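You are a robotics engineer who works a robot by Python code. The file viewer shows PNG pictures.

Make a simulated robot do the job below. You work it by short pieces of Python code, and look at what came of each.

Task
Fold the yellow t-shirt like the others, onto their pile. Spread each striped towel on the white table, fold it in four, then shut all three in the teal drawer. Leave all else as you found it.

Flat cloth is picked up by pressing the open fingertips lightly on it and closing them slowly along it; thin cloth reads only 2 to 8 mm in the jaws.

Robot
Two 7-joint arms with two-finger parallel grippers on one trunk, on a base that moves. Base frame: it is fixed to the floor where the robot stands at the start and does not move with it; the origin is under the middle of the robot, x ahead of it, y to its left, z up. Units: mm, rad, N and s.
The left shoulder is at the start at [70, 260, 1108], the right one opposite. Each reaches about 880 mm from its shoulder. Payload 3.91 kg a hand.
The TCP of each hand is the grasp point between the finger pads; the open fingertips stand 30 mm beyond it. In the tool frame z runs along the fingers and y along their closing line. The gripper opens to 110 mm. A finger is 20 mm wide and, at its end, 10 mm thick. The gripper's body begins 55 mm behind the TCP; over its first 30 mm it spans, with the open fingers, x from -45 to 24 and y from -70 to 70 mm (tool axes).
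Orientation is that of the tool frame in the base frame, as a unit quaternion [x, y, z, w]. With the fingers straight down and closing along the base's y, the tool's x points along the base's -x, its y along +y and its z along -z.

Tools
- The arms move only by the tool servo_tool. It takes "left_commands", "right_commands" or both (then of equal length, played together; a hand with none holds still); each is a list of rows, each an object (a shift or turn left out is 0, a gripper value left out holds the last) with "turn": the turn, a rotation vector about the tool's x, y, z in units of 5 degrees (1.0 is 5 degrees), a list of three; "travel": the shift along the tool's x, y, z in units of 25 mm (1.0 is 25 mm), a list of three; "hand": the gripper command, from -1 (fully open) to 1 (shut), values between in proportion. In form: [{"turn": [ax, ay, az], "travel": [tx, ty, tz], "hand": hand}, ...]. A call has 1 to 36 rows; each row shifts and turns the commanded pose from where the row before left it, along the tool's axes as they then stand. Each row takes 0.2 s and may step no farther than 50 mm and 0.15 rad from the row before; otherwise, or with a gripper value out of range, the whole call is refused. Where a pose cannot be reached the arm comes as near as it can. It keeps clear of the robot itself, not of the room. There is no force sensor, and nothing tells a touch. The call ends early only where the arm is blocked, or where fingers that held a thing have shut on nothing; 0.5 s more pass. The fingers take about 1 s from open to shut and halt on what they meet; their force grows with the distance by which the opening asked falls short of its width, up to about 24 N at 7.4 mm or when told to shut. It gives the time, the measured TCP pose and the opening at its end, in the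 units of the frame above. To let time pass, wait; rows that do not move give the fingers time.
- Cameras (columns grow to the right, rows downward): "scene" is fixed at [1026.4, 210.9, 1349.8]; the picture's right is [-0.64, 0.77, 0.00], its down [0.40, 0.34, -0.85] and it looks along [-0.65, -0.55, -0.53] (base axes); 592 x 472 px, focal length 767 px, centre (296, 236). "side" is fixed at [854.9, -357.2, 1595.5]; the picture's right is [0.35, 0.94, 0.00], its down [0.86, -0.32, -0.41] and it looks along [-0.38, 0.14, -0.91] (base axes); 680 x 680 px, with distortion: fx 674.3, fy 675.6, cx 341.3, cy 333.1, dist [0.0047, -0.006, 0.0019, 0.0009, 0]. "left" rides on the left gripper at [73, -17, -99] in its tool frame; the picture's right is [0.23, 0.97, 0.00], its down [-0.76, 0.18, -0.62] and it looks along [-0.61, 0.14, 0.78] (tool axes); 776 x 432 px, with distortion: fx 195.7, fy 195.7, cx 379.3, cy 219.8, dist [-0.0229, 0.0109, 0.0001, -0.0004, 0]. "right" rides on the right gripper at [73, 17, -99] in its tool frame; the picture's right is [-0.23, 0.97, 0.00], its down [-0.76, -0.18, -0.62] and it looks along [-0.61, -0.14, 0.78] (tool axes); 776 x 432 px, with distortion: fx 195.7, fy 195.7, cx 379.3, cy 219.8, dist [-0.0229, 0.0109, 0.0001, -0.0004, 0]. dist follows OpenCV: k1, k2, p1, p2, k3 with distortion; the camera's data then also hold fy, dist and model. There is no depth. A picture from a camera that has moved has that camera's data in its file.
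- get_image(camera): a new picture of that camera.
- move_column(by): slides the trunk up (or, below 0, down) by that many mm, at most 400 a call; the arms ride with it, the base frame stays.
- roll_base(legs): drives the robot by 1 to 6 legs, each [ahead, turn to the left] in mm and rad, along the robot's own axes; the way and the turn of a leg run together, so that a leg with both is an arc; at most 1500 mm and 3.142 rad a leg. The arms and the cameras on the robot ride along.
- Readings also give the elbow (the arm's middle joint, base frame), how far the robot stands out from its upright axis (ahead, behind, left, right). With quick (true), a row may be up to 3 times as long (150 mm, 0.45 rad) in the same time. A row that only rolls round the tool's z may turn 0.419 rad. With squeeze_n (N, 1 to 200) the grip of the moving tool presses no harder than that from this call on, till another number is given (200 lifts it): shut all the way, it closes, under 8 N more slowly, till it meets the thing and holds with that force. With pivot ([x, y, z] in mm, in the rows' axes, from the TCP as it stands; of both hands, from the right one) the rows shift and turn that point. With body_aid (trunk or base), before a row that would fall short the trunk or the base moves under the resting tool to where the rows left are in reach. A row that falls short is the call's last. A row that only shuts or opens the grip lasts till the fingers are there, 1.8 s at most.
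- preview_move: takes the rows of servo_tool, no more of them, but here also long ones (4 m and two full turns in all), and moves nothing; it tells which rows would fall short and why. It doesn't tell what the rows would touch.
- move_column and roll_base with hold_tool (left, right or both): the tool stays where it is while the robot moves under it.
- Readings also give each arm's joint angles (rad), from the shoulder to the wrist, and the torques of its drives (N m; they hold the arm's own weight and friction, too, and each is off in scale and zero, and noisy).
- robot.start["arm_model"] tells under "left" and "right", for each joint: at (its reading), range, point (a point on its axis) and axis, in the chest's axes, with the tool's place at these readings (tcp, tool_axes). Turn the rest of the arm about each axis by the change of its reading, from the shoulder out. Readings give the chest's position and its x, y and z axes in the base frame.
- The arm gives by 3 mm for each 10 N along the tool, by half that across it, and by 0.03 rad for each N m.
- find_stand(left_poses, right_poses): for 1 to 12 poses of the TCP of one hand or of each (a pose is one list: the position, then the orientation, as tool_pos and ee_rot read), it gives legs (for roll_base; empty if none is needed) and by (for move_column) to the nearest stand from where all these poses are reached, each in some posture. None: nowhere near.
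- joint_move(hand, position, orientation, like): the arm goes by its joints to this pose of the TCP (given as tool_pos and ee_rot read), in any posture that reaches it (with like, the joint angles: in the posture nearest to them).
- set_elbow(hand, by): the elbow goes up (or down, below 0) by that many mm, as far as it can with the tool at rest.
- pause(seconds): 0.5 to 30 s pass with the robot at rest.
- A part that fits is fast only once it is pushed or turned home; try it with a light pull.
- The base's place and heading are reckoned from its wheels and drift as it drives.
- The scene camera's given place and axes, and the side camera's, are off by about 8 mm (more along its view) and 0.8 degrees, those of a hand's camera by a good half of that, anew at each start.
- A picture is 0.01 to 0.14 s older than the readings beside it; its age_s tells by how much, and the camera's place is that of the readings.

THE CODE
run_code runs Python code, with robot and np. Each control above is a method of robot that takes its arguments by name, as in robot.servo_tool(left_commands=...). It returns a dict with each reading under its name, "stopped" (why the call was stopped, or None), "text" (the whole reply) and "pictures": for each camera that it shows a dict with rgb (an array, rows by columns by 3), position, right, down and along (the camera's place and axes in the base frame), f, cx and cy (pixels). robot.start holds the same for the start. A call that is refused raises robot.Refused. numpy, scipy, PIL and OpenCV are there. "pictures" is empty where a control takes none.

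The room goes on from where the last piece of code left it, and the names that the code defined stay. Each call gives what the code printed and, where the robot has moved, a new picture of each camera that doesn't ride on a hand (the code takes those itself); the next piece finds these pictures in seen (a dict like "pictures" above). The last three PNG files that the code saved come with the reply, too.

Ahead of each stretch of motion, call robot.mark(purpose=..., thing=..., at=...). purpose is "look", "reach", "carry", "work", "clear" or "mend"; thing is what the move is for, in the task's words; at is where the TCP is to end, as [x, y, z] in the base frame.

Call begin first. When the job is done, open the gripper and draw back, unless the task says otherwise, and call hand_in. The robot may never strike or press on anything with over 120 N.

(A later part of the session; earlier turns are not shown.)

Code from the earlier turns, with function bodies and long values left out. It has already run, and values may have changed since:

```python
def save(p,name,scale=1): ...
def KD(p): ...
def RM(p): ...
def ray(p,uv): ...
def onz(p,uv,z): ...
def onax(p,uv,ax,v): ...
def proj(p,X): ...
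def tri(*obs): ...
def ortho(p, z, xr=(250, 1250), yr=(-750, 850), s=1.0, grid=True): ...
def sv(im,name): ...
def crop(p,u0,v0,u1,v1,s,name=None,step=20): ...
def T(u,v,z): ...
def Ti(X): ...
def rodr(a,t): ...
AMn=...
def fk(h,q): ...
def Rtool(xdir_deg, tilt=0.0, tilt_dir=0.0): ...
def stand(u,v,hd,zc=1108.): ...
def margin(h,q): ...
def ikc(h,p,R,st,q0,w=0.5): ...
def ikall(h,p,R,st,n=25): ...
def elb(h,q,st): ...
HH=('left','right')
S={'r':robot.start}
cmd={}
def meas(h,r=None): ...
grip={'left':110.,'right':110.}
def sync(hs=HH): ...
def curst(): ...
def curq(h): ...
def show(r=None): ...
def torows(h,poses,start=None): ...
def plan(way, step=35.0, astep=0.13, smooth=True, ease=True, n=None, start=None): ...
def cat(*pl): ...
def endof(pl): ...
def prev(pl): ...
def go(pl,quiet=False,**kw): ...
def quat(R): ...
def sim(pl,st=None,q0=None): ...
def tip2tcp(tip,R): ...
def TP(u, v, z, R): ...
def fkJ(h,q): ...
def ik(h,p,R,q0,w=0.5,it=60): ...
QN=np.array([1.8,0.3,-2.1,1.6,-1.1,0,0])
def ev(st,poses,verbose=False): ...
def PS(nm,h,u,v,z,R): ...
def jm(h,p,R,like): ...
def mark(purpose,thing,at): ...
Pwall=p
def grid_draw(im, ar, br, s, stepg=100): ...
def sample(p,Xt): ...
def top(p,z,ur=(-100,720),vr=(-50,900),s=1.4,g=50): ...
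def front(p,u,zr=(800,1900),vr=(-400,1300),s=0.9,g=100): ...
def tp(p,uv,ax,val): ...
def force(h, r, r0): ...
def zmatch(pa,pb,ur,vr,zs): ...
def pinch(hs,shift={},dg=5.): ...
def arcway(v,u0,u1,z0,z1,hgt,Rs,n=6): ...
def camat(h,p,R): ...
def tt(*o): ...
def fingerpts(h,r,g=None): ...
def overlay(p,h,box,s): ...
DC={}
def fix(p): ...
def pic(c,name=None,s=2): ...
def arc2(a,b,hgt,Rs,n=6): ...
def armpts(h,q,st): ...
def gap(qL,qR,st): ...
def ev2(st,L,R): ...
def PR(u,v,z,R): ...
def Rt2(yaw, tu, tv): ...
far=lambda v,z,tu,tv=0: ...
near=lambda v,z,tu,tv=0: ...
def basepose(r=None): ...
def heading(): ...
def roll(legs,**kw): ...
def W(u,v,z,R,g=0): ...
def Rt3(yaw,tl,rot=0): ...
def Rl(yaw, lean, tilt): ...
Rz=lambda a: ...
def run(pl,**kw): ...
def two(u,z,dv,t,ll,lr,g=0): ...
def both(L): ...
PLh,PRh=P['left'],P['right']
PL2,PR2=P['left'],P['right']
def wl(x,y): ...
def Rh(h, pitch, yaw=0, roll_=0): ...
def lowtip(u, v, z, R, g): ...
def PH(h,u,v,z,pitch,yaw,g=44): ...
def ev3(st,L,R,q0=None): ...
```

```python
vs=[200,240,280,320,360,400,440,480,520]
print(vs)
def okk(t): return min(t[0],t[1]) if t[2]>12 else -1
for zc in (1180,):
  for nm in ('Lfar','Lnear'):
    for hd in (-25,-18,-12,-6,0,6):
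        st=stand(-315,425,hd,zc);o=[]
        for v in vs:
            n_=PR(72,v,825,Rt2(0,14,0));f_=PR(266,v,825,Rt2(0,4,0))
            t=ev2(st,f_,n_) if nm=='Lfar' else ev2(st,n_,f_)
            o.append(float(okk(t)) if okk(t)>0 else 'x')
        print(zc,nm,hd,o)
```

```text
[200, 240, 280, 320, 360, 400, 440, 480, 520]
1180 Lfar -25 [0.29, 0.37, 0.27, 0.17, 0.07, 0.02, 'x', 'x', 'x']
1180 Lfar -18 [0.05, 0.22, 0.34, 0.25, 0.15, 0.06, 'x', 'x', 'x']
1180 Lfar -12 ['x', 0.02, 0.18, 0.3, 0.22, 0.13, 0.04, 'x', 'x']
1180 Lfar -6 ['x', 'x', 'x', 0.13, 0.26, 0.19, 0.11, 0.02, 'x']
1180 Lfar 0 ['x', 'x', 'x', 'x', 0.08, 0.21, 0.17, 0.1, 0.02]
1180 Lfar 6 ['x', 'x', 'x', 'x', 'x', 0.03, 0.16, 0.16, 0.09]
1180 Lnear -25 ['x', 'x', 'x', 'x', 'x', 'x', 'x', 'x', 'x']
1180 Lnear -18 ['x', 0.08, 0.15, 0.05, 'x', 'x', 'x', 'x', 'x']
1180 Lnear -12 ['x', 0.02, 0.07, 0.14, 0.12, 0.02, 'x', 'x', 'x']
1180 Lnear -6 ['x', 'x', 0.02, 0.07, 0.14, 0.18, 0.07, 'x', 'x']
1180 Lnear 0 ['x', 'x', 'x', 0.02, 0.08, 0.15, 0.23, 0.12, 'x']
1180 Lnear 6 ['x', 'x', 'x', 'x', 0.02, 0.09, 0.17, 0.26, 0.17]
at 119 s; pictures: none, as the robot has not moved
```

```python
import inspect, time
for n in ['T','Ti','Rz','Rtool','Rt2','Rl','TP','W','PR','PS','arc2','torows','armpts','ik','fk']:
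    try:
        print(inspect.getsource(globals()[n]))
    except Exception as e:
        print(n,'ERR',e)
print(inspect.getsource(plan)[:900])
print(QN)
show()
a=pic('scene');b=pic('side');save(a,'a.png',1.6);save(b,'b.png',1.4)
```

```text
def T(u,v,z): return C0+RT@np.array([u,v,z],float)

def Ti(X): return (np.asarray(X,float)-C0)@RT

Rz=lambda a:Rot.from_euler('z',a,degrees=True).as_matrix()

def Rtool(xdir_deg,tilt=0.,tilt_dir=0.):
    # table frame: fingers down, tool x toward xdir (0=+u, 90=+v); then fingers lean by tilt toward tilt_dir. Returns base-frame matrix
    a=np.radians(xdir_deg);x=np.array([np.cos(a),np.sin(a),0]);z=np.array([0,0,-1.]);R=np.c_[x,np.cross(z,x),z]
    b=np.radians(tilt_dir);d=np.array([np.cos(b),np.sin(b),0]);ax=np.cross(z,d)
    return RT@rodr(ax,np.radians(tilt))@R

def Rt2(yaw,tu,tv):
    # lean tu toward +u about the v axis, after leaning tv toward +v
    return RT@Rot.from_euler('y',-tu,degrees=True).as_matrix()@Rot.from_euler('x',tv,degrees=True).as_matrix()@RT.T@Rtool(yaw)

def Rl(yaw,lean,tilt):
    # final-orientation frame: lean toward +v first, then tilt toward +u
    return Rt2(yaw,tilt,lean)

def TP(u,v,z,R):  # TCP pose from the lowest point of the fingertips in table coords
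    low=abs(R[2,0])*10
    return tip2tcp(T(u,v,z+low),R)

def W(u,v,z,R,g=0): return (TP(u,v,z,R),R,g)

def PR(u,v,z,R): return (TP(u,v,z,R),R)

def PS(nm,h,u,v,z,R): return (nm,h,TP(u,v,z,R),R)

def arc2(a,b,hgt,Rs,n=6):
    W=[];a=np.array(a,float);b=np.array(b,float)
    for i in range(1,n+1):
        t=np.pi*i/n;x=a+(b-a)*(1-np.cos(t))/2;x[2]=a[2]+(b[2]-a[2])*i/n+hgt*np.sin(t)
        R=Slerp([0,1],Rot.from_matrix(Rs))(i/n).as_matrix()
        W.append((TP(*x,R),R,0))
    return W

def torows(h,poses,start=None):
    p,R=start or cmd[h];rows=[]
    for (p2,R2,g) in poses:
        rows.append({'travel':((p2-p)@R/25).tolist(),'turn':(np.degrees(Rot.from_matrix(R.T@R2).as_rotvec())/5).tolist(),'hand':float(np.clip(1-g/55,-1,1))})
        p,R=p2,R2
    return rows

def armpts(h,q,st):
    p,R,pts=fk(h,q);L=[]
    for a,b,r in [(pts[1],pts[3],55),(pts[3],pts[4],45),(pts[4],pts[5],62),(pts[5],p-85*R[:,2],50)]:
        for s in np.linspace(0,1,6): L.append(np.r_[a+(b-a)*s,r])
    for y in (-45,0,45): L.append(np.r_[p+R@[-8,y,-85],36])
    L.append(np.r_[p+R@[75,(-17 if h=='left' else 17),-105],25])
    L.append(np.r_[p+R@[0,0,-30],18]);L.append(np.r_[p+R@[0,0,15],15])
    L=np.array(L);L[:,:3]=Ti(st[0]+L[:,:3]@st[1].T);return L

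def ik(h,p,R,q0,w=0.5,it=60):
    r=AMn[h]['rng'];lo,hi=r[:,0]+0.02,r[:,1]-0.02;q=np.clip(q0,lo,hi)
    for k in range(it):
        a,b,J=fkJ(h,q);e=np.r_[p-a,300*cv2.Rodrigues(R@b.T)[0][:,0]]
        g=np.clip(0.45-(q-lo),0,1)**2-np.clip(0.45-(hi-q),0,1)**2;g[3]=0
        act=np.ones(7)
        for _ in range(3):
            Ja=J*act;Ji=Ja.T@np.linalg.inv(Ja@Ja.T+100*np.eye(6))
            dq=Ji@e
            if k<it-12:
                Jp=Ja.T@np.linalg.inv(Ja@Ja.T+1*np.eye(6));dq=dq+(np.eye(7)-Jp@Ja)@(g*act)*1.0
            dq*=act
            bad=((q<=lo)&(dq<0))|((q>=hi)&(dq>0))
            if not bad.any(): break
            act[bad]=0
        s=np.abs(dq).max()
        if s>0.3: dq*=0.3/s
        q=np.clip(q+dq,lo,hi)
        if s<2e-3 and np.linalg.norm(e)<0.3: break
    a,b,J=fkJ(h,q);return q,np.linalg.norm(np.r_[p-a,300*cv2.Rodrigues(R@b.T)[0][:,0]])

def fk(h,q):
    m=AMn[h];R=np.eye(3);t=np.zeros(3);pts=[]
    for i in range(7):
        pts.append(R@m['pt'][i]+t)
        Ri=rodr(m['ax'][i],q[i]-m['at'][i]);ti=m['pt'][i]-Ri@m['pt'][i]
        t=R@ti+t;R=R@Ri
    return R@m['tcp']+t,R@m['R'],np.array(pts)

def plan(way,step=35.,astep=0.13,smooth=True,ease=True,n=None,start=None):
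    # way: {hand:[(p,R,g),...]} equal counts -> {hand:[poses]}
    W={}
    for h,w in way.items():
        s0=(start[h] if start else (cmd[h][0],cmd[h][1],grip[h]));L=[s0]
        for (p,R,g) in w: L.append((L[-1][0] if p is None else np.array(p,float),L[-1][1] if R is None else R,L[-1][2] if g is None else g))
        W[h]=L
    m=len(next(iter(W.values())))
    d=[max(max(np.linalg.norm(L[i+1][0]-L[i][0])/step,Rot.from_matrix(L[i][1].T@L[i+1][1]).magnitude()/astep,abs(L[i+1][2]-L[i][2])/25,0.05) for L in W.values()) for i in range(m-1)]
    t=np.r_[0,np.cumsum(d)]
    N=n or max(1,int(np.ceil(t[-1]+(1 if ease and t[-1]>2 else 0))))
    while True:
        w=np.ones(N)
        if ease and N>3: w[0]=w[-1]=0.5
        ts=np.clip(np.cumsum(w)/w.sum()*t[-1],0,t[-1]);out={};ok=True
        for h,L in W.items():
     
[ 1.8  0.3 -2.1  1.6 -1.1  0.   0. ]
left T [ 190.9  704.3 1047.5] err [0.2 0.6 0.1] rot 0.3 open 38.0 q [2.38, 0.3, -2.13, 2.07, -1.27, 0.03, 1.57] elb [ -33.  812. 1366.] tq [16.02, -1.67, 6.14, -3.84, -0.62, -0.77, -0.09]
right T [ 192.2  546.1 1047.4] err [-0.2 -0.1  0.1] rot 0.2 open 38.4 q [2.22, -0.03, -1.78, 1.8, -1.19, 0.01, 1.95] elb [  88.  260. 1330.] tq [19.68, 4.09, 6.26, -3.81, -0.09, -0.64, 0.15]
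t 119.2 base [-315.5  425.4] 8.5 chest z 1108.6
at 119 s; pictures: a.png, b.png
```

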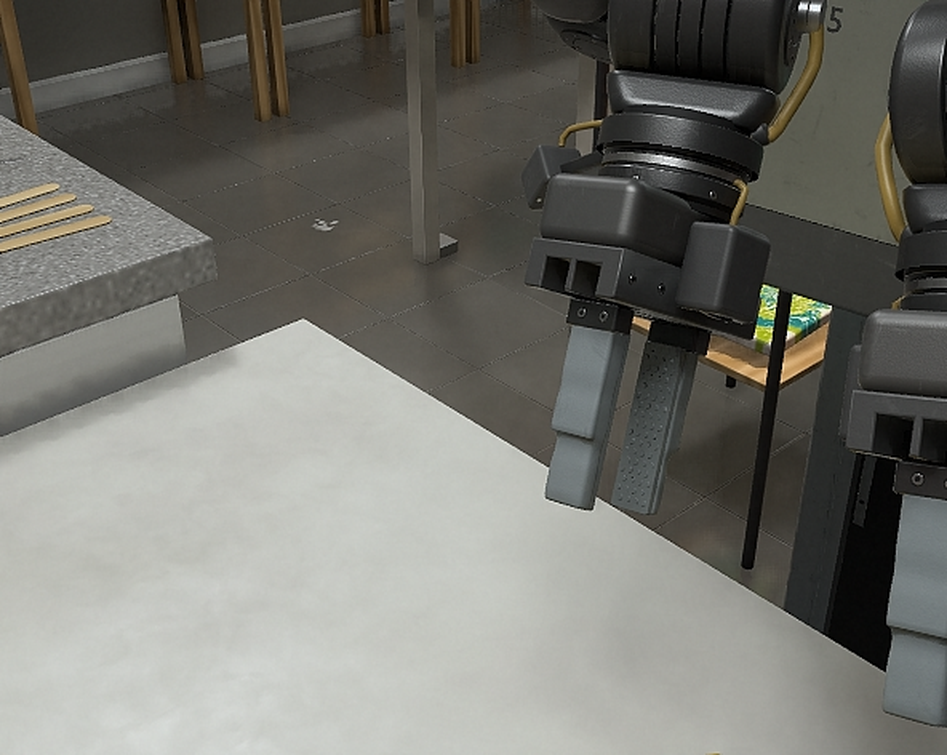

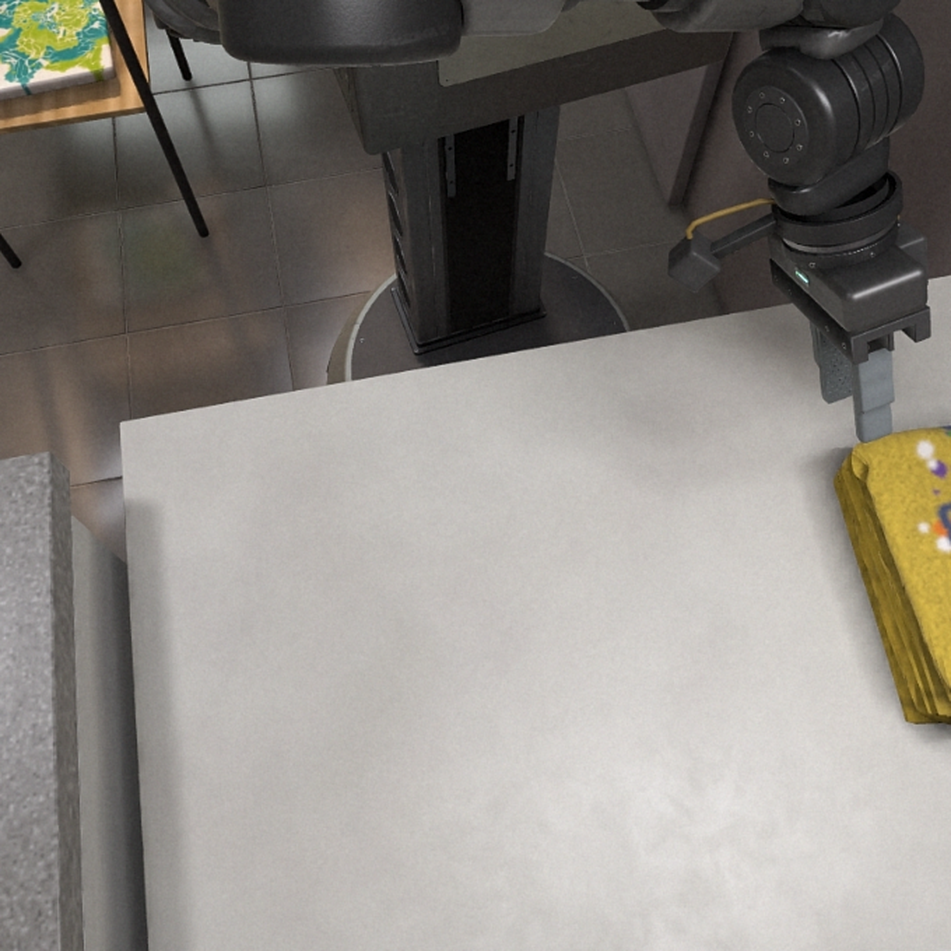

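```python
sv(front(Pwall,585,zr=(850,1650),vr=(-150,1200),s=1.0),'a.png')
l=pic('left');r=pic('right');save(l,'b.png',1.6);save(r,'c.png',1.6)
print(Ti(Pwall['position']))
```

```text
[-12.65277604 134.18465243 921.56408042]
at 119 s; pictures: a.png, b.png, c.png
```

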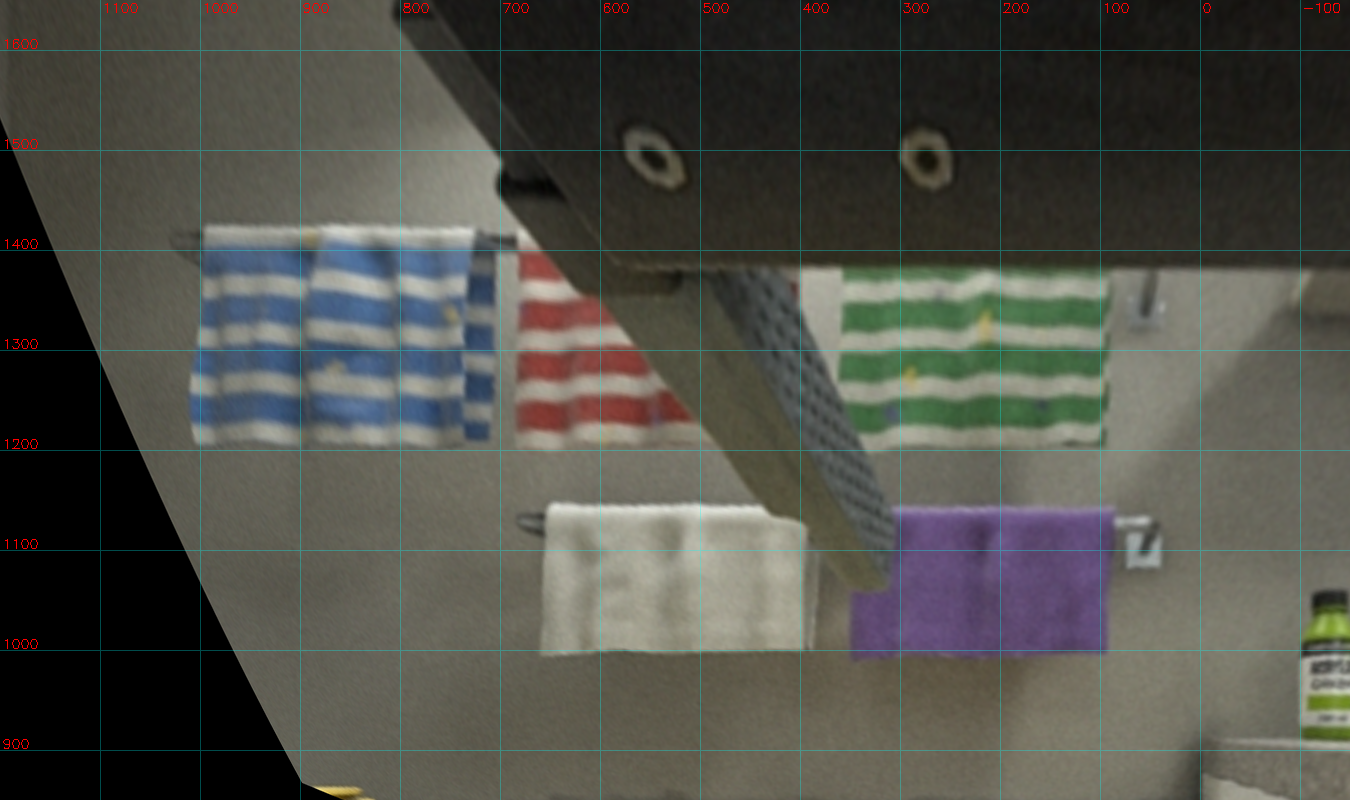

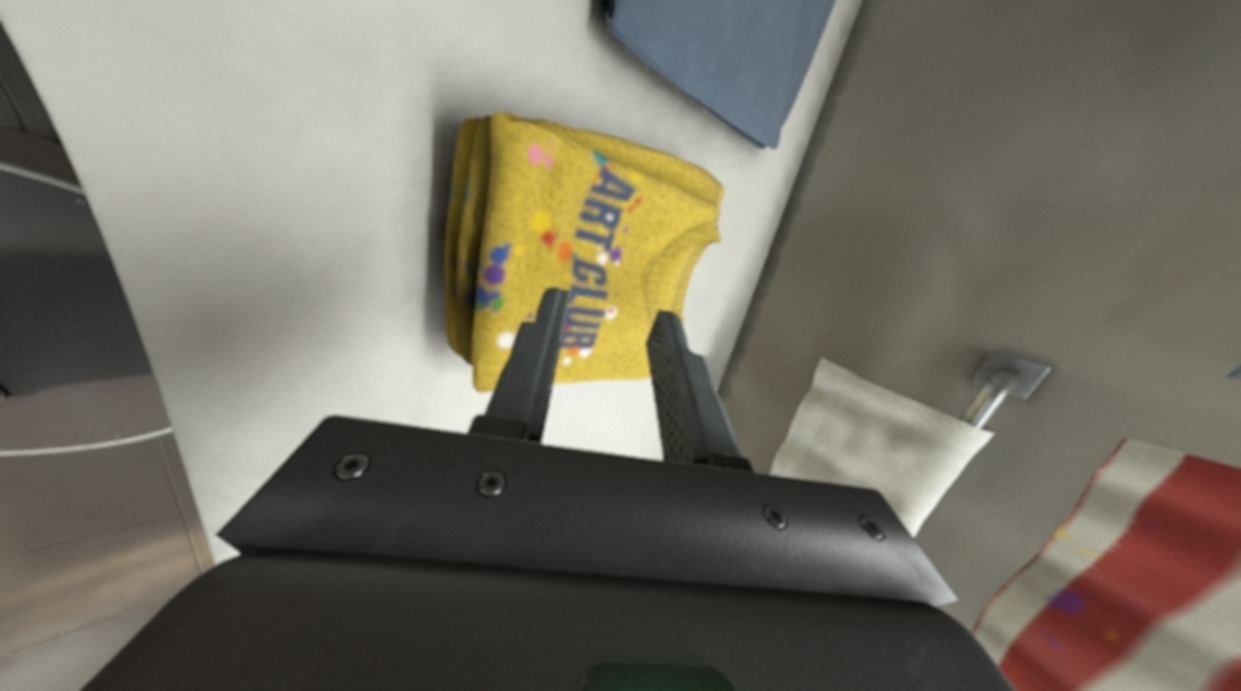

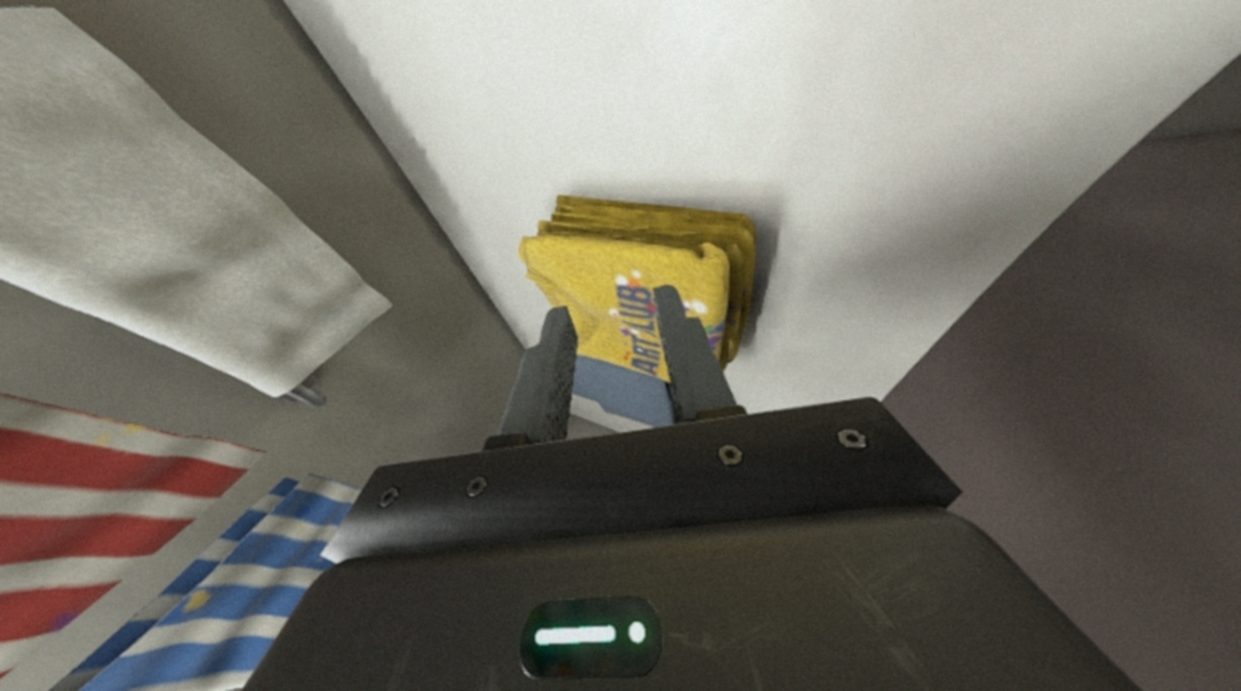

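```python
def TW(u0,v0,phi):
    c,s=np.cos(np.radians(phi)),np.sin(np.radians(phi))
    return lambda a,b:(u0+a*c-b*s,v0+a*s+b*c)
def evalset(u0,v0,phi,hd,zc,bu=-315.5,bv=425.4,lean=8):
    f=TW(u0,v0,phi);st=stand(bu,bv,hd,zc);o=[]
    RLs,RRs=Rtool(90+phi),Rtool(-90+phi)
    for a,z in ((10,820),(205,828)):
        o.append(ev2(st,PR(*f(a,122),z,RLs),PR(*f(a,-122),z,RRs)))
    RF=Rtool(phi);RN=Rtool(phi,lean,phi)
    for b in (122,0,-122):
        z=820 if b else 950
        o.append(ev2(st,PR(*f(207,b),z,RF),PR(*f(18,b),z,RN)))
    return o
t0=time.time()
for phi in (0,12,24):
  for hd in (-5,-15,-25):
    for v0 in (250,300,350,400):
      for u0 in (70,100):
        o=evalset(u0,v0,phi,hd,1180)
        m=min(min(x[0],x[1]) for x in o);g=min(x[2] for x in o)
        if m>0: print(phi,hd,u0,v0,'min',m,g,o)
print(time.time()-t0)
```

```text
24 -5 70 400 min 0.02 57 [(0.17, 0.4, 106), (0.39, 0.13, 90), (0.39, 0.02, 60), (0.39, 0.36, 60), (0.13, 0.46, 57)]
24 -15 70 300 min 0.02 56 [(0.19, 0.4, 105), (0.4, 0.02, 75), (0.4, 0.11, 60), (0.39, 0.41, 60), (0.1, 0.42, 56)]
3.72456955909729
at 119 s; pictures: none, as the robot has not moved
```

```python
t0=time.time();res=[]
for phi in (10,20,30,40):
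  for hd in (8,0,-8,-16,-24):
    if not 20<=phi-hd<=50: continue
    for v0 in (220,260,300,340,380,420,460):
      for u0 in (60,80,100):
        f=TW(u0,v0,phi)
        cs=np.array([f(-12,145),f(-12,-145),f(440,145),f(440,-145)])
        if cs[:,0].min()<5 or cs[:,1].min()<10: continue
        o=evalset(u0,v0,phi,hd,1170)
        m=min(min(x[0],x[1]) for x in o);g=min(x[2] for x in o)
        if m>0: res.append((m,phi,hd,u0,v0,g,o,cs.round().tolist()))
for r_ in sorted(res,key=lambda x:-x[0])[:20]: print(r_)
print(time.time()-t0)
```

```text
(0.02, 10, -16, 80, 340, 49, [(0.2, 0.4, 109), (0.39, 0.04, 81), (0.39, 0.02, 60), (0.37, 0.32, 60), (0.08, 0.46, 49)], [[43.0, 481.0], [93.0, 195.0], [488.0, 559.0], [538.0, 274.0]])
(0.02, 20, -8, 80, 380, 51, [(0.19, 0.4, 108), (0.39, 0.1, 85), (0.39, 0.02, 60), (0.38, 0.36, 60), (0.07, 0.47, 51)], [[19.0, 512.0], [118.0, 240.0], [444.0, 667.0], [543.0, 394.0]])
6.886637449264526
at 119 s; pictures: none, as the robot has not moved
```

```python
print(AMn['left']['rng'],AMn['right']['rng'])
def det(u0,v0,phi,hd,zc,bu=-315.5,bv=425.4,lean=8):
    f=TW(u0,v0,phi);st=stand(bu,bv,hd,zc);L=[]
    RLs,RRs=Rtool(90+phi),Rtool(-90+phi)
    for a,z in ((10,820),(205,828)):
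        L+=[PS('f1 L %d'%a,'left',*f(a,122),z,RLs),PS('f1 R %d'%a,'right',*f(a,-122),z,RRs)]
    RF=Rtool(phi);RN=Rtool(phi,lean,phi)
    for b in (122,-122):
        L+=[PS('f2 L %d'%b,'left',*f(207,b),820,RF),PS('f2 R %d'%b,'right',*f(18,b),820,RN)]
    ev(st,L,True)
det(80,340,10,-16,1170)
det(80,380,20,-8,1170)
det(80,380,20,-8,1230)
det(80,380,20,-8,1110)
```

```text
[[-1.15192  2.96706]
 [-0.40143  2.56563]
 [-2.56563  2.56563]
 [ 0.03491  2.51327]
 [-1.46608  1.46608]
 [-2.00713  2.00713]
 [-3.00197  3.00197]] [[-1.15192  2.96706]
 [-0.40143  2.56563]
 [-2.56563  2.56563]
 [ 0.03491  2.51327]
 [-1.46608  1.46608]
 [-2.00713  2.00713]
 [-3.00197  3.00197]]
   f1 L 10 0.0 [ 1.78  0.25 -2.12  2.32 -1.06 -0.17  2.42] 0.2 [ 196.  620. 1233.]
   f1 R 10 0.0 [ 1.76  0.14 -2.08  1.84 -1.06  0.06  1.22] 0.4 [  33.   30. 1228.]
   f1 L 205 0.0 [ 1.79  0.45 -2.14  1.72 -1.08  0.13  1.7 ] 0.39 [ 196.  697. 1230.]
   f1 R 205 0.0 [ 1.63 -0.36 -2.39  0.56 -1.09  0.71  0.63] 0.04 [  56.  208. 1168.]
   f2 L 122 0.0 [ 1.77  0.45 -2.14  1.7  -1.08  0.12  0.11] 0.39 [ 197.  697. 1223.]
   f2 R 122 0.5 [ 1.51 -0.38 -1.71  1.6  -1.45 -0.2  -0.04] 0.02 [  53.  226. 1146.]
   f2 L -122 0.0 [ 1.61 -0.32 -2.33  0.58 -1.12  0.65 -0.08] 0.08 [ 124.  424. 1164.]
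   f2 R -122 0.0 [ 1.77  0.17 -2.09  1.94 -1.01 -0.11 -0.3 ] 0.46 [  29.   19. 1231.]
   f1 L 10 0.0 [ 1.78  0.18 -2.11  2.32 -1.06 -0.17  2.53] 0.19 [ 164.  664. 1233.]
   f1 R 10 0.0 [ 1.77  0.17 -2.08  1.88 -1.06  0.05  1.18] 0.4 [  82.   68. 1229.]
   f1 L 205 0.0 [ 1.79  0.44 -2.13  1.77 -1.08  0.11  1.79] 0.39 [ 154.  761. 1231.]
   f1 R 205 0.0 [ 1.64 -0.3  -2.28  0.65 -1.13  0.61  0.58] 0.1 [  88.  243. 1175.]
   f2 L 122 0.0 [ 1.77  0.44 -2.13  1.75 -1.07  0.1   0.21] 0.39 [ 156.  760. 1224.]
   f2 R 122 0.0 [ 1.69 -0.38 -1.89  1.75 -1.2  -0.09  0.06] 0.02 [  77.  278. 1201.]
   f2 L -122 0.0 [ 1.62 -0.33 -2.32  0.6  -1.12  0.64 -0.02] 0.07 [ 118.  483. 1166.]
   f2 R -122 0.0 [ 1.78  0.21 -2.1   1.97 -1.   -0.12 -0.35] 0.47 [  78.   56. 1233.]
   f1 L 10 0.0 [ 1.61  0.18 -2.15  2.21 -1.07 -0.29  2.43] 0.3 [ 169.  664. 1229.]
   f1 R 10 0.0 [ 1.61  0.17 -2.08  1.78 -1.07 -0.06  1.1 ] 0.4 [  87.   69. 1231.]
   f1 L 205 0.0 [ 1.64  0.43 -2.1   1.68 -1.07  0.    1.72] 0.4 [ 160.  758. 1237.]
   f1 R 205 0.0 [ 1.5  -0.36 -2.4   0.49 -1.05  0.65  0.57] 0.04 [  80.  261. 1184.]
   f2 L 122 0.0 [ 1.63  0.43 -2.12  1.67 -1.04  0.    0.14] 0.42 [ 161.  755. 1234.]
   f2 R 122 0.0 [ 1.51 -0.38 -1.95  1.65 -1.22 -0.22 -0.04] 0.02 [  77.  277. 1198.]
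   f2 L -122 0.0 [ 1.49 -0.38 -2.49  0.47 -0.98  0.71  0.03] 0.02 [ 106.  470. 1176.]
   f2 R -122 0.0 [ 1.66  0.18 -2.16  1.88 -0.94 -0.22 -0.42] 0.4 [  85.   63. 1245.]
   f1 L 10 0.0 [ 1.94  0.21 -2.03  2.39 -1.06 -0.01  2.58] 0.12 [ 150.  675. 1232.]
   f1 R 10 0.0 [ 1.91  0.18 -2.06  1.93 -1.06  0.17  1.22] 0.4 [  68.   66. 1223.]
   f1 L 205 0.0 [ 1.94  0.44 -2.15  1.82 -1.09  0.22  1.83] 0.38 [ 141.  763. 1222.]
   f1 R 205 0.0 [ 1.78 -0.28 -2.28  0.75 -1.15  0.68  0.62] 0.12 [  85.  236. 1163.]
   f2 L 122 0.0 [ 1.92  0.44 -2.15  1.81 -1.08  0.21  0.25] 0.38 [ 144.  763. 1215.]
   f2 R 122 0.0 [ 1.87 -0.37 -1.83  1.81 -1.16  0.05  0.12] 0.03 [  66.  275. 1204.]
   f2 L -122 0.0 [ 1.75 -0.3  -2.29  0.71 -1.14  0.69  0.02] 0.1 [ 120.  492. 1154.]
   f2 R -122 0.0 [ 1.9   0.23 -2.03  2.03 -1.05 -0.01 -0.3 ] 0.42 [  65.   50. 1219.]
at 119 s; pictures: none, as the robot has not moved
```

```python
st=stand(-315.5,425.4,8.5,1172)
def HP(h,u,v,z,pitch,yaw,g): 
    p,R=PH(h,u,v,z,pitch,yaw,g);return (p,R,g)
dz=np.array([0,0,64.])
start={h:(cmd[h][0]+dz,cmd[h][1],grip[h]) for h in HH}
pl1=plan({'left':[HP('left',505,672,1165,25,0,44)],'right':[HP('right',505,400,1165,25,10,44)]},start=start)
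q=sim(pl1,st);print(len(pl1['left']))
pl2=plan({'left':[HP('left',596,673,1190,25,0,44)],'right':[HP('right',596,412,1190,25,10,44)]},start=endof(pl1))
q=sim(pl2,st,q)
def HT(h,u,v,z,tilt,yaw=0,g=0):
    R=Rz(yaw)@Rtool(90 if h=='left' else -90,tilt,0);return (T(u,v,z),R,g)
def pair(u,vc,z,tilt,w=128,g=0,yl=0,yr=0): return (HT('left',u,vc+w,z,tilt,yl,g),HT('right',u,vc-w,z,tilt,yr,g))
seq=[pair(450,540,1270,110,yr=5),pair(330,520,1370,100),pair(215,480,1390,90),pair(330,440,1330,85),pair(490,410,1290,80),pair(490,410,1255,80),pair(400,410,1160,68),pair(280,410,1040,45),pair(160,410,930,22),pair(70,410,852,5)]
s=endof(pl2)
for x in seq:
    p_=plan(both([x]),start=s);print(Ti(x[0][0]).round());q=sim(p_,st,q);s=endof(p_)
```

```text
left maxerr 0.0 margins [0.53 0.64 0.32 0.45 0.32 0.86 1.39] qend [ 1.61  0.29 -2.16  1.17  0.9  -0.82 -0.1 ] elbow range [ -42.  796. 1170.] [  69.  883. 1445.]
right maxerr 0.0 margins [0.65 0.37 0.04 0.6  0.33 0.66 1.01] qend [ 1.59  0.34 -2.13  1.36  1.14 -0.97 -0.44] elbow range [  71.  130. 1164.] [ 169.  262. 1418.]
13
left maxerr 0.0 margins [1.36 0.41 0.44 0.36 0.63 1.23 2.73] qend [ 1.52  0.01 -2.05  0.4   0.56 -0.44  0.28] elbow range [  73.  724. 1137.] [  92.  821. 1168.]
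right maxerr 0.0 margins [1.38 0.62 0.46 0.86 0.42 1.07 2.64] qend [ 1.56  0.22 -1.97  0.89  0.7  -0.72 -0.06] elbow range [ 169.  136. 1156.] [ 171.  181. 1164.]
[ 450.  668. 1270.]
left maxerr 0.0 margins [1.17 0.51 0.55 0.62 0.88 1.12 2.83] qend [ 1.79  0.41 -1.97  1.42  0.52 -0.88 -0.03] elbow range [  46.  762. 1158.] [  88.  867. 1240.]
right maxerr 0.0 margins [1.19 0.65 0.59 0.97 0.69 0.8  2.63] qend [ 1.77  0.36 -1.96  1.54  0.78 -1.21 -0.38] elbow range [ 163.  125. 1167.] [ 172.  168. 1234.]
[ 330.  648. 1370.]
left maxerr 0.0 margins [1.09 0.83 0.63 0.66 0.78 0.89 2.57] qend [ 1.84  0.54 -1.27  1.85 -0.68 -1.12  0.43] elbow range [   9.  876. 1248.] [  39.  912. 1273.]
right maxerr 0.0 margins [1.15 0.78 0.63 0.58 0.71 0.33 2.3 ] qend [ 1.75  0.42 -1.39  1.93  0.5  -1.67 -0.71] elbow range [ 155.   96. 1240.] [ 161.  119. 1250.]
[ 215.  608. 1390.]
left maxerr 0.0 margins [0.28 0.72 0.61 0.4  0.3  0.87 1.3 ] qend [ 2.68  0.32 -1.95  2.12 -1.17 -0.67  1.7 ] elbow range [-127.  809. 1271.] [  19.  899. 1497.]
right maxerr 34.7 margins [1.23 0.64 1.22 0.29 0.96 0.02 2.1 ] qend [ 1.45  0.24 -0.65  2.22 -0.   -1.99 -0.9 ] elbow range [ 158.  103. 1152.] [ 171.  163. 1239.]
[ 330.  568. 1330.]
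left maxerr 0.0 margins [0.32 0.58 0.55 0.43 0.33 1.3  1.33] qend [ 2.43  0.18 -2.01  1.76 -0.94 -0.7   1.43] elbow range [-115.  769. 1448.] [ -36.  804. 1493.]
right maxerr 26.0 margins [1.54 0.65 1.93 0.31 1.42 0.02 1.99] qend [ 1.27  0.29 -0.55  2.06  0.04 -1.81 -1.01] elbow range [ 160.  139. 1089.] [ 170.  161. 1145.]
[ 490.  538. 1290.]
left maxerr 0.0 margins [0.57 0.34 0.46 0.81 0.57 1.32 1.63] qend [ 2.13 -0.06 -2.09  0.98 -0.61 -0.4   0.98] elbow range [ -27.  691. 1357.] [  46.  765. 1441.]
right maxerr 0.0 margins [1.71 0.61 2.04 0.5  1.41 0.25 1.82] qend [ 1.22  0.21 -0.35  1.52  0.02 -1.35 -1.18] elbow range [ 156.  139. 1068.] [ 159.  166. 1084.]
[ 490.  538. 1255.]
left maxerr 0.0 margins [0.88 0.35 0.47 1.01 0.88 1.53 2.  ] qend [ 2.09 -0.05 -2.1   1.04 -0.58 -0.47  1.  ] elbow range [  54.  698. 1344.] [  54.  698. 1344.]
right maxerr 0.0 margins [1.81 0.64 2.18 0.95 1.41 0.69 1.84] qend [ 1.16  0.23 -0.39  1.56  0.05 -1.31 -1.16] elbow range [ 150.  155. 1049.] [ 150.  155. 1049.]
[ 400.  538. 1160.]
left maxerr 0.0 margins [0.87 0.37 0.48 1.02 0.6  1.41 1.74] qend [ 2.09  0.06 -2.02  1.49 -0.86 -0.59  1.26] elbow range [  48.  705. 1346.] [  52.  737. 1350.]
right maxerr 0.0 margins [1.84 0.64 2.18 0.59 1.41 0.35 1.84] qend [ 0.93  0.24 -0.37  1.92  0.05 -1.65 -1.16] elbow range [114. 145. 974.] [ 146.  153. 1038.]
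[ 280.  538. 1040.]
left maxerr 0.0 margins [0.88 0.47 0.54 0.68 0.4  1.43 1.4 ] qend [ 2.07  0.06 -2.03  1.83 -1.07 -0.4   1.6 ] elbow range [  48.  739. 1341.] [  51.  745. 1348.]
right maxerr 23.6 margins [1.78 0.55 2.21 0.31 1.39 0.02 1.81] qend [ 0.62  0.15 -0.26  2.2  -0.   -1.99 -1.18] elbow range [ 40. 147. 885.] [110. 168. 966.]
[160. 538. 930.]
left maxerr 0.0 margins [0.89 0.44 0.49 0.48 0.4  1.63 1.2 ] qend [ 1.98  0.04 -2.07  2.03 -1.05 -0.21  1.8 ] elbow range [  51.  732. 1308.] [  68.  738. 1343.]
right maxerr 56.9 margins [1.56 0.52 0.51 0.02 0.02 0.02 1.82] qend [ 1.27  0.66 -2.04  2.49  1.45 -1.99 -0.91] elbow range [-27.  13. 839.] [ 126.  167. 1101.]
[ 70. 538. 852.]
left maxerr 0.0 margins [1.01 0.42 0.45 0.41 0.42 1.81 1.15] qend [ 1.81  0.02 -2.11  2.1  -1.01 -0.13  1.86] elbow range [  70.  728. 1248.] [  85.  731. 1302.]
right maxerr 66.5 margins [1.73 1.04 0.53 0.02 0.02 0.02 2.1 ] qend [ 0.96  0.64 -1.99  2.49  1.45 -1.99 -0.9 ] elbow range [ 76.  15. 978.] [ 114.   17. 1055.]
at 119 s; pictures: none, as the robot has not moved
```

```python
def cabgap(q,st):
    a=armpts('left',q,st);du=np.maximum(a[:,0]+17,0);dv=np.maximum(937-a[:,1],0)
    return (np.hypot(du,dv)-a[:,3]).min()
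def sim2(pl,st=None,q0=None,tag=''):
    st=st or curst();out={};n=len(next(iter(pl.values())));q={h:(np.array(q0[h]) if q0 else curq(h)) for h in HH}
    em={h:0 for h in HH};mm={h:np.ones(7)*9 for h in HH};cg=999;gg=999
    for i in range(n):
        for h in pl:
            p,R,g=pl[h][i];q[h],e=ikc(h,p,R,st,q[h]);em[h]=max(em[h],e);mm[h]=np.minimum(mm[h],margin(h,q[h]))
        cg=min(cg,cabgap(q['left'],st));gg=min(gg,gap(q['left'],q['right'],st))
    print(tag,'cab',round(cg),'gap',round(gg),'|',' | '.join('%s e%.0f m%.2f(j%d) %s elb%s'%(h[0],em[h],mm[h].min(),mm[h].argmin()+1,np.round(q[h],2).tolist(),elb(h,q[h],st).round().astype(int).tolist()) for h in pl))
    return q
q=sim2(pl1,st,tag='pre');q=sim2(pl2,st,q,'grasp');qg=q
seq=[pair(480,543,1235,98,yr=8),pair(380,535,1290,75,yr=8,yl=-5),pair(280,520,1330,58,yr=10,yl=-10),pair(185,505,1345,45,yr=12,yl=-12)]
s=endof(pl2)
for x in seq:
    p_=plan(both([x]),start=s);q=sim2(p_,st,q,str(Ti(x[0][0]).round()));s=endof(p_)
st2=stand(-315.5,425.4,2,1172)
def ride(s,sa,sb):
    M=sb[1]@sa[1].T
    return {h:(sb[0]+M@(x[0]-sa[0]),M@x[1],x[2]) for h,x in s.items()}
s=ride(s,st,st2)
seq=[pair(350,420,1330,60),pair(495,400,1310,72),pair(490,400,1265,72),pair(400,400,1170,60),pair(280,400,1050,42),pair(160,400,935,22),pair(60,400,852,5)]
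for x in seq:
    p_=plan(both([x]),start=s);q=sim2(p_,st2,q,str(Ti(x[0][0]).round()));s=endof(p_)
```

```text
pre cab 15 gap 14 | l e0 m0.32(j3) [1.61, 0.29, -2.16, 1.17, 0.9, -0.82, -0.1] elb[69, 830, 1170] | r e0 m0.04(j3) [1.59, 0.34, -2.13, 1.36, 1.14, -0.97, -0.44] elb[169, 133, 1164]
grasp cab 88 gap 173 | l e0 m0.36(j4) [1.52, 0.01, -2.05, 0.4, 0.56, -0.44, 0.28] elb[92, 724, 1137] | r e0 m0.42(j5) [1.56, 0.22, -1.97, 0.89, 0.7, -0.72, -0.06] elb[171, 181, 1156]
[ 480.  671. 1235.] cab 44 gap 158 | l e0 m0.53(j2) [1.76, 0.4, -1.82, 1.34, 0.12, -0.8, 0.16] elb[49, 863, 1232] | r e0 m0.62(j3) [1.65, 0.42, -1.63, 1.51, 0.18, -1.1, -0.11] elb[164, 107, 1199]
[ 380.  663. 1290.] cab -1 gap 160 | l e0 m0.49(j5) [1.93, 0.49, -1.39, 1.6, -0.98, -0.64, 0.65] elb[13, 892, 1298] | r e0 m0.29(j6) [1.22, -0.08, -0.19, 1.74, -0.77, -1.72, -0.62] elb[147, 268, 1072]
[ 280.  648. 1330.] cab -7 gap 176 | l e0 m0.39(j5) [2.42, 0.49, -1.77, 1.72, -1.07, -0.07, 1.02] elb[-74, 876, 1429] | r e74 m0.02(j6) [1.24, -0.05, -0.36, 1.89, 0.13, -1.99, -1.32] elb[150, 262, 1076]
[ 185.  633. 1345.] cab 9 gap 192 | l e0 m0.32(j1) [2.65, 0.47, -1.84, 1.82, -1.13, 0.3, 1.14] elb[-135, 862, 1477] | r e203 m0.02(j6) [1.02, -0.05, -0.34, 2.08, 0.13, -1.99, -1.34] elb[121, 259, 999]
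[ 350.  548. 1330.] cab 50 gap 133 | l e0 m0.33(j1) [2.49, 0.18, -2.03, 1.5, -1.05, -0.09, 1.3] elb[-16, 739, 1463] | r e188 m0.02(j6) [1.37, -0.04, -0.3, 1.67, 0.08, -1.99, -1.33] elb[139, 204, 1127]
[ 495.  528. 1310.] cab 149 gap 132 | l e0 m0.40(j2) [2.22, 0.0, -2.15, 0.97, -0.75, -0.2, 1.04] elb[58, 674, 1386] | r e0 m0.05(j6) [1.36, -0.01, -0.27, 1.26, 0.07, -1.37, -1.35] elb[139, 193, 1124]
[ 490.  528. 1265.] cab 193 gap 132 | l e0 m0.42(j3) [2.18, 0.04, -2.15, 1.1, -0.73, -0.32, 1.09] elb[66, 689, 1374] | r e0 m0.40(j2) [1.26, 0.01, -0.3, 1.36, 0.08, -1.36, -1.34] elb[132, 185, 1084]
[ 400.  528. 1170.] cab 166 gap 132 | l e0 m0.43(j3) [2.19, 0.14, -2.08, 1.53, -0.95, -0.4, 1.36] elb[61, 724, 1380] | r e0 m0.28(j6) [1.03, 0.05, -0.34, 1.75, 0.1, -1.72, -1.31] elb[103, 170, 1003]
[ 280.  528. 1050.] cab 160 gap 132 | l e0 m0.40(j5) [2.16, 0.14, -2.1, 1.91, -1.07, -0.31, 1.7] elb[67, 725, 1370] | r e29 m0.02(j6) [0.67, -0.03, -0.21, 2.08, -0.15, -1.99, -1.2] elb[20, 193, 893]
[160. 528. 935.] cab 166 gap 143 | l e0 m0.37(j4) [2.03, 0.1, -2.13, 2.14, -1.04, -0.23, 1.93] elb[92, 711, 1325] | r e73 m0.02(j6) [0.28, 0.05, -0.32, 2.27, -0.0, -1.99, -1.21] elb[-104, 164, 816]
[ 60. 528. 852.] cab 181 gap 153 | l e0 m0.29(j4) [1.83, 0.07, -2.16, 2.22, -1.0, -0.19, 2.01] elb[116, 701, 1254] | r e88 m0.02(j2) [-0.12, -0.38, 0.13, 2.38, -0.6, -1.99, -1.24] elb[-252, 305, 818]
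at 119 s; pictures: none, as the robot has not moved
```

```python
def trial(hd,seq,zc=1172):
    st=stand(-315.5,425.4,hd,zc)
    s=ride({h:(cmd[h][0],cmd[h][1],grip[h]) for h in HH},curst(),st)
    q=None
    for x in seq:
        p_=plan(both([x]),start=s);q=sim2(p_,st,q,str(Ti(x[0][0]).round()));s=endof(p_)
seq=[(HP('left',505,672,1165,25,0,44),HP('right',505,400,1165,25,14,44)),
(HP('left',596,673,1190,25,0,44),HP('right',596,412,1190,25,14,44)),
pair(480,540,1235,95,yr=25,yl=-5),pair(380,520,1285,70,yr=35,yl=-15),pair(280,490,1325,52,yr=40,yl=-20),pair(185,460,1345,40,yr=35,yl=-20),
pair(350,420,1330,55,yr=25,yl=-15),pair(495,400,1310,70,yr=15,yl=-10),pair(490,400,1265,70,yr=15,yl=-10),pair(400,400,1170,55,yr=15,yl=-10),pair(280,400,1050,38,yr=12,yl=-8),pair(160,400,935,20,yr=5,yl=-5),pair(60,400,852,5)]
trial(2,seq)
```

```text
[ 470.  672. 1173.] cab 25 gap 15 | l e0 m0.31(j3) [1.62, 0.46, -2.16, 1.33, 1.02, -0.85, -0.25] elb[90, 847, 1171] | r e0 m0.30(j3) [1.62, 0.2, -2.16, 1.24, 0.96, -0.88, -0.18] elb[141, 130, 1172]
[ 561.  673. 1198.] cab 79 gap 187 | l e0 m0.44(j3) [1.57, 0.28, -2.03, 0.79, 0.66, -0.6, 0.09] elb[113, 780, 1158] | r e0 m0.41(j2) [1.55, 0.01, -2.03, 0.62, 0.61, -0.55, 0.17] elb[141, 205, 1149]
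[ 480.  668. 1235.] cab 33 gap 190 | l e0 m0.55(j3) [1.8, 0.61, -1.82, 1.5, 0.03, -0.76, 0.19] elb[59, 890, 1240] | r e0 m0.48(j2) [1.8, 0.34, -1.83, 1.38, 0.07, -0.63, 0.24] elb[126, 82, 1246]
[ 380.  648. 1285.] cab -11 gap 203 | l e0 m0.57(j5) [2.07, 0.67, -1.58, 1.68, -0.9, -0.4, 0.66] elb[16, 908, 1323] | r e0 m0.76(j5) [2.07, 0.46, -1.64, 1.6, -0.71, -0.26, 0.62] elb[78, 37, 1340]
[ 280.  618. 1325.] cab -12 gap 209 | l e0 m0.39(j5) [2.47, 0.58, -1.81, 1.74, -1.07, 0.1, 0.92] elb[-47, 877, 1428] | r e0 m0.41(j5) [2.31, 0.49, -1.59, 1.66, -1.06, 0.15, 0.75] elb[26, 26, 1407]
[ 185.  588. 1345.] cab 11 gap 188 | l e0 m0.28(j1) [2.69, 0.49, -1.85, 1.81, -1.16, 0.43, 1.1] elb[-99, 845, 1481] | r e0 m0.34(j1) [2.63, 0.49, -1.76, 1.8, -1.12, 0.45, 0.99] elb[-54, 24, 1472]
[ 350.  548. 1330.] cab 42 gap 190 | l e0 m0.30(j1) [2.44, 0.3, -1.96, 1.47, -0.93, 0.07, 1.01] elb[-11, 782, 1447] | r e0 m0.36(j1) [2.42, 0.49, -1.91, 1.54, -0.92, 0.11, 0.82] elb[6, 23, 1426]
[ 495.  528. 1310.] cab 105 gap 191 | l e0 m0.50(j3) [2.19, 0.11, -2.06, 1.0, -0.64, -0.12, 0.86] elb[62, 712, 1380] | r e0 m0.57(j1) [2.19, 0.38, -1.98, 1.18, -0.62, -0.14, 0.69] elb[70, 64, 1371]
[ 490.  528. 1265.] cab 163 gap 191 | l e0 m0.49(j3) [2.15, 0.15, -2.07, 1.14, -0.61, -0.24, 0.89] elb[69, 728, 1367] | r e0 m0.57(j3) [2.14, 0.43, -2.0, 1.3, -0.58, -0.24, 0.71] elb[75, 48, 1353]
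[ 400.  528. 1170.] cab 138 gap 186 | l e0 m0.50(j3) [2.17, 0.23, -2.04, 1.52, -0.84, -0.26, 1.11] elb[60, 758, 1372] | r e0 m0.56(j3) [2.16, 0.5, -2.0, 1.66, -0.81, -0.27, 0.93] elb[62, 20, 1354]
[ 280.  528. 1050.] cab 135 gap 173 | l e0 m0.44(j5) [2.12, 0.23, -2.03, 1.89, -1.03, -0.25, 1.47] elb[70, 759, 1356] | r e0 m0.44(j5) [2.13, 0.49, -2.04, 2.03, -1.02, -0.29, 1.32] elb[70, 24, 1343]
[160. 528. 935.] cab 140 gap 138 | l e0 m0.39(j4) [2.0, 0.15, -2.09, 2.13, -1.06, -0.2, 1.79] elb[95, 730, 1314] | r e0 m0.24(j4) [2.02, 0.36, -2.15, 2.27, -1.07, -0.27, 1.76] elb[102, 71, 1313]
[ 60. 528. 852.] cab 168 gap 117 | l e0 m0.29(j4) [1.82, 0.08, -2.14, 2.22, -1.02, -0.19, 2.01] elb[117, 704, 1249] | r e0 m0.15(j4) [1.81, 0.29, -2.18, 2.36, -1.05, -0.28, 1.99] elb[130, 97, 1243]
at 119 s; pictures: none, as the robot has not moved
```

```python
base=[(HP('left',515,665,1165,25,0,44),HP('right',515,400,1165,25,14,44)),
(HP('left',596,673,1190,25,0,44),HP('right',596,412,1190,25,14,44))]
for yl,vs in ((0,(530,500,470,445)),(-15,(530,500,470,445)),(-15,(520,480,450,430))):
    print(yl,vs)
    trial(2,base+[pair(520,vs[0],1270,85,yr=22,yl=yl/2),pair(430,vs[1],1340,60,yr=30,yl=yl),pair(310,vs[2],1365,47,yr=35,yl=yl),pair(195,vs[3],1350,40,yr=32,yl=yl)])
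```

```text
0 (530, 500, 470, 445)
[ 480.  665. 1173.] cab 34 gap 14 | l e0 m0.31(j3) [1.62, 0.43, -2.16, 1.28, 0.98, -0.85, -0.21] elb[95, 836, 1171] | r e0 m0.32(j3) [1.61, 0.19, -2.16, 1.19, 0.92, -0.86, -0.13] elb[142, 134, 1171]
[ 561.  673. 1198.] cab 87 gap 187 | l e0 m0.43(j3) [1.57, 0.28, -2.04, 0.79, 0.66, -0.6, 0.1] elb[113, 780, 1159] | r e0 m0.41(j2) [1.55, 0.01, -2.04, 0.62, 0.6, -0.56, 0.18] elb[141, 205, 1150]
[ 520.  658. 1270.] cab 78 gap 188 | l e0 m0.55(j3) [1.84, 0.45, -1.6, 1.21, -0.44, -0.67, 0.32] elb[83, 835, 1264] | r e0 m0.47(j2) [1.87, 0.25, -1.7, 1.12, -0.32, -0.44, 0.35] elb[124, 116, 1277]
[ 430.  628. 1340.] cab 81 gap 189 | l e0 m0.35(j5) [2.28, 0.28, -1.84, 1.13, -1.08, -0.13, 0.84] elb[31, 776, 1407] | r e0 m0.49(j5) [2.15, 0.27, -1.59, 1.08, -0.97, 0.03, 0.47] elb[78, 106, 1376]
[ 310.  598. 1365.] cab 112 gap 185 | l e0 m0.35(j1) [2.62, 0.23, -2.1, 1.4, -1.11, 0.31, 1.16] elb[-57, 755, 1489] | r e0 m0.39(j5) [2.45, 0.38, -1.79, 1.38, -1.07, 0.37, 0.68] elb[4, 65, 1447]
[ 195.  573. 1350.] cab 111 gap 178 | l e0 m0.19(j1) [2.77, 0.28, -1.99, 1.73, -1.2, 0.44, 1.41] elb[-112, 771, 1514] | r e0 m0.32(j1) [2.65, 0.49, -1.81, 1.77, -1.13, 0.46, 0.98] elb[-60, 22, 1475]
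-15 (530, 500, 470, 445)
[ 480.  665. 1173.] cab 34 gap 14 | l e0 m0.31(j3) [1.62, 0.43, -2.16, 1.28, 0.98, -0.85, -0.21] elb[95, 836, 1171] | r e0 m0.32(j3) [1.61, 0.19, -2.16, 1.19, 0.92, -0.86, -0.13] elb[142, 134, 1171]
[ 561.  673. 1198.] cab 87 gap 187 | l e0 m0.43(j3) [1.57, 0.28, -2.04, 0.79, 0.66, -0.6, 0.1] elb[113, 780, 1159] | r e0 m0.41(j2) [1.55, 0.01, -2.04, 0.62, 0.6, -0.56, 0.18] elb[141, 205, 1150]
[ 520.  658. 1270.] cab 67 gap 189 | l e0 m0.55(j3) [1.88, 0.48, -1.72, 1.22, -0.34, -0.49, 0.34] elb[73, 849, 1275] | r e0 m0.47(j2) [1.87, 0.25, -1.7, 1.12, -0.32, -0.44, 0.35] elb[124, 116, 1277]
[ 430.  628. 1340.] cab 63 gap 201 | l e0 m0.42(j5) [2.17, 0.4, -1.61, 1.13, -1.05, -0.07, 0.51] elb[40, 818, 1373] | r e0 m0.49(j5) [2.15, 0.27, -1.59, 1.08, -0.97, 0.03, 0.47] elb[78, 106, 1376]
[ 310.  598. 1365.] cab 68 gap 196 | l e0 m0.39(j5) [2.55, 0.36, -1.96, 1.42, -1.08, 0.31, 0.9] elb[-45, 803, 1467] | r e0 m0.39(j5) [2.45, 0.38, -1.79, 1.38, -1.07, 0.37, 0.68] elb[4, 65, 1447]
[ 195.  573. 1350.] cab 66 gap 185 | l e0 m0.26(j1) [2.7, 0.4, -1.89, 1.76, -1.16, 0.42, 1.17] elb[-98, 816, 1493] | r e0 m0.32(j1) [2.65, 0.49, -1.81, 1.77, -1.13, 0.46, 0.98] elb[-60, 22, 1475]
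-15 (520, 480, 450, 430)
[ 480.  665. 1173.] cab 34 gap 14 | l e0 m0.31(j3) [1.62, 0.43, -2.16, 1.28, 0.98, -0.85, -0.21] elb[95, 836, 1171] | r e0 m0.32(j3) [1.61, 0.19, -2.16, 1.19, 0.92, -0.86, -0.13] elb[142, 134, 1171]
[ 561.  673. 1198.] cab 87 gap 187 | l e0 m0.43(j3) [1.57, 0.28, -2.04, 0.79, 0.66, -0.6, 0.1] elb[113, 780, 1159] | r e0 m0.41(j2) [1.55, 0.01, -2.04, 0.62, 0.6, -0.56, 0.18] elb[141, 205, 1150]
[ 520.  648. 1270.] cab 72 gap 189 | l e0 m0.55(j3) [1.88, 0.47, -1.71, 1.22, -0.35, -0.5, 0.34] elb[76, 843, 1275] | r e0 m0.47(j2) [1.87, 0.28, -1.71, 1.14, -0.31, -0.43, 0.36] elb[123, 107, 1278]
[ 430.  608. 1340.] cab 72 gap 201 | l e0 m0.40(j5) [2.16, 0.36, -1.58, 1.12, -1.07, -0.1, 0.52] elb[46, 804, 1373] | r e0 m0.50(j5) [2.16, 0.32, -1.61, 1.11, -0.96, 0.05, 0.46] elb[74, 90, 1376]
[ 310.  578. 1365.] cab 83 gap 196 | l e0 m0.39(j5) [2.54, 0.32, -1.95, 1.41, -1.07, 0.31, 0.93] elb[-41, 788, 1470] | r e0 m0.39(j5) [2.46, 0.42, -1.8, 1.4, -1.07, 0.38, 0.66] elb[0, 50, 1445]
[ 195.  558. 1350.] cab 78 gap 185 | l e0 m0.27(j1) [2.7, 0.37, -1.88, 1.74, -1.16, 0.42, 1.2] elb[-95, 804, 1496] | r e0 m0.31(j1) [2.65, 0.52, -1.82, 1.78, -1.13, 0.47, 0.96] elb[-64, 10, 1471]
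at 119 s; pictures: none, as the robot has not moved
```

```python
L=HP('left',515,665,1165,25,0,44);R_=HP('right',515,400,1165,25,14,44)
mark('reach','red striped towel',L[0])
S['r']=robot.move_column(by=64);sync()
roll([[0,np.radians(-6.5)]]);show()
pl=plan(both([(L,R_)]),step=40);sim2(pl);run(pl)
l=pic('left');r=pic('right');save(l,'b.png',1.6);save(r,'c.png',1.6);PLa,PRa=l,r
```

```text
left T [ 219.1  646.4 1111.2] err [0. 0. 0.] rot 0.0 open 38.0 q [2.38, 0.3, -2.13, 2.07, -1.28, 0.02, 1.57] elb [  10.  778. 1430.] tq [15.46, -2.98, 5.94, -4.21, -0.64, -0.71, -0.14]
right T [ 202.4  489.2 1111.1] err [0. 0. 0.] rot 0.0 open 38.4 q [2.21, -0.03, -1.78, 1.8, -1.19, 0.01, 1.96] elb [  68.  216. 1394.] tq [18.72, 4.49, 5.54, -3.95, -0.09, -0.66, 0.1]
t 122.3 base [-312.8  419. ] 1.8 chest z 1173.2
 cab 34 gap 15 | l e0 m0.31(j3) [1.61, 0.45, -2.16, 1.28, 0.98, -0.84, -0.21] elb[95, 836, 1171] | r e0 m0.32(j3) [1.61, 0.18, -2.16, 1.18, 0.92, -0.86, -0.12] elb[141, 134, 1172]
preview 13 rows: every row is in reach
left T [ 481.   664.9 1172.4] err [ 0.7 -0.1 -0.7] rot 0.3 open 43.9 q [1.79, 0.35, -2.54, 1.28, 0.98, -1.05, 0.1] elb [ 102.  807. 1227.] tq [23.53, -2.65, 5.83, -3.86, 1.53, -0.33, -0.12]
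right T [ 481.9  390.2 1173.5] err [ 0.5 -1.4  0.4] rot 0.2 open 44.4 q [1.8, 0.07, -2.55, 1.2, 0.81, -1.1, 0.31] elb [ 137.  165. 1236.] tq [26.02, -0.03, 4.43, -4.66, 1.5, -0.38, 0.03]
t 125.5 base [-312.9  419. ] 1.8 chest z 1174.1
at 125 s; pictures: scene, side, b.png, c.png
```

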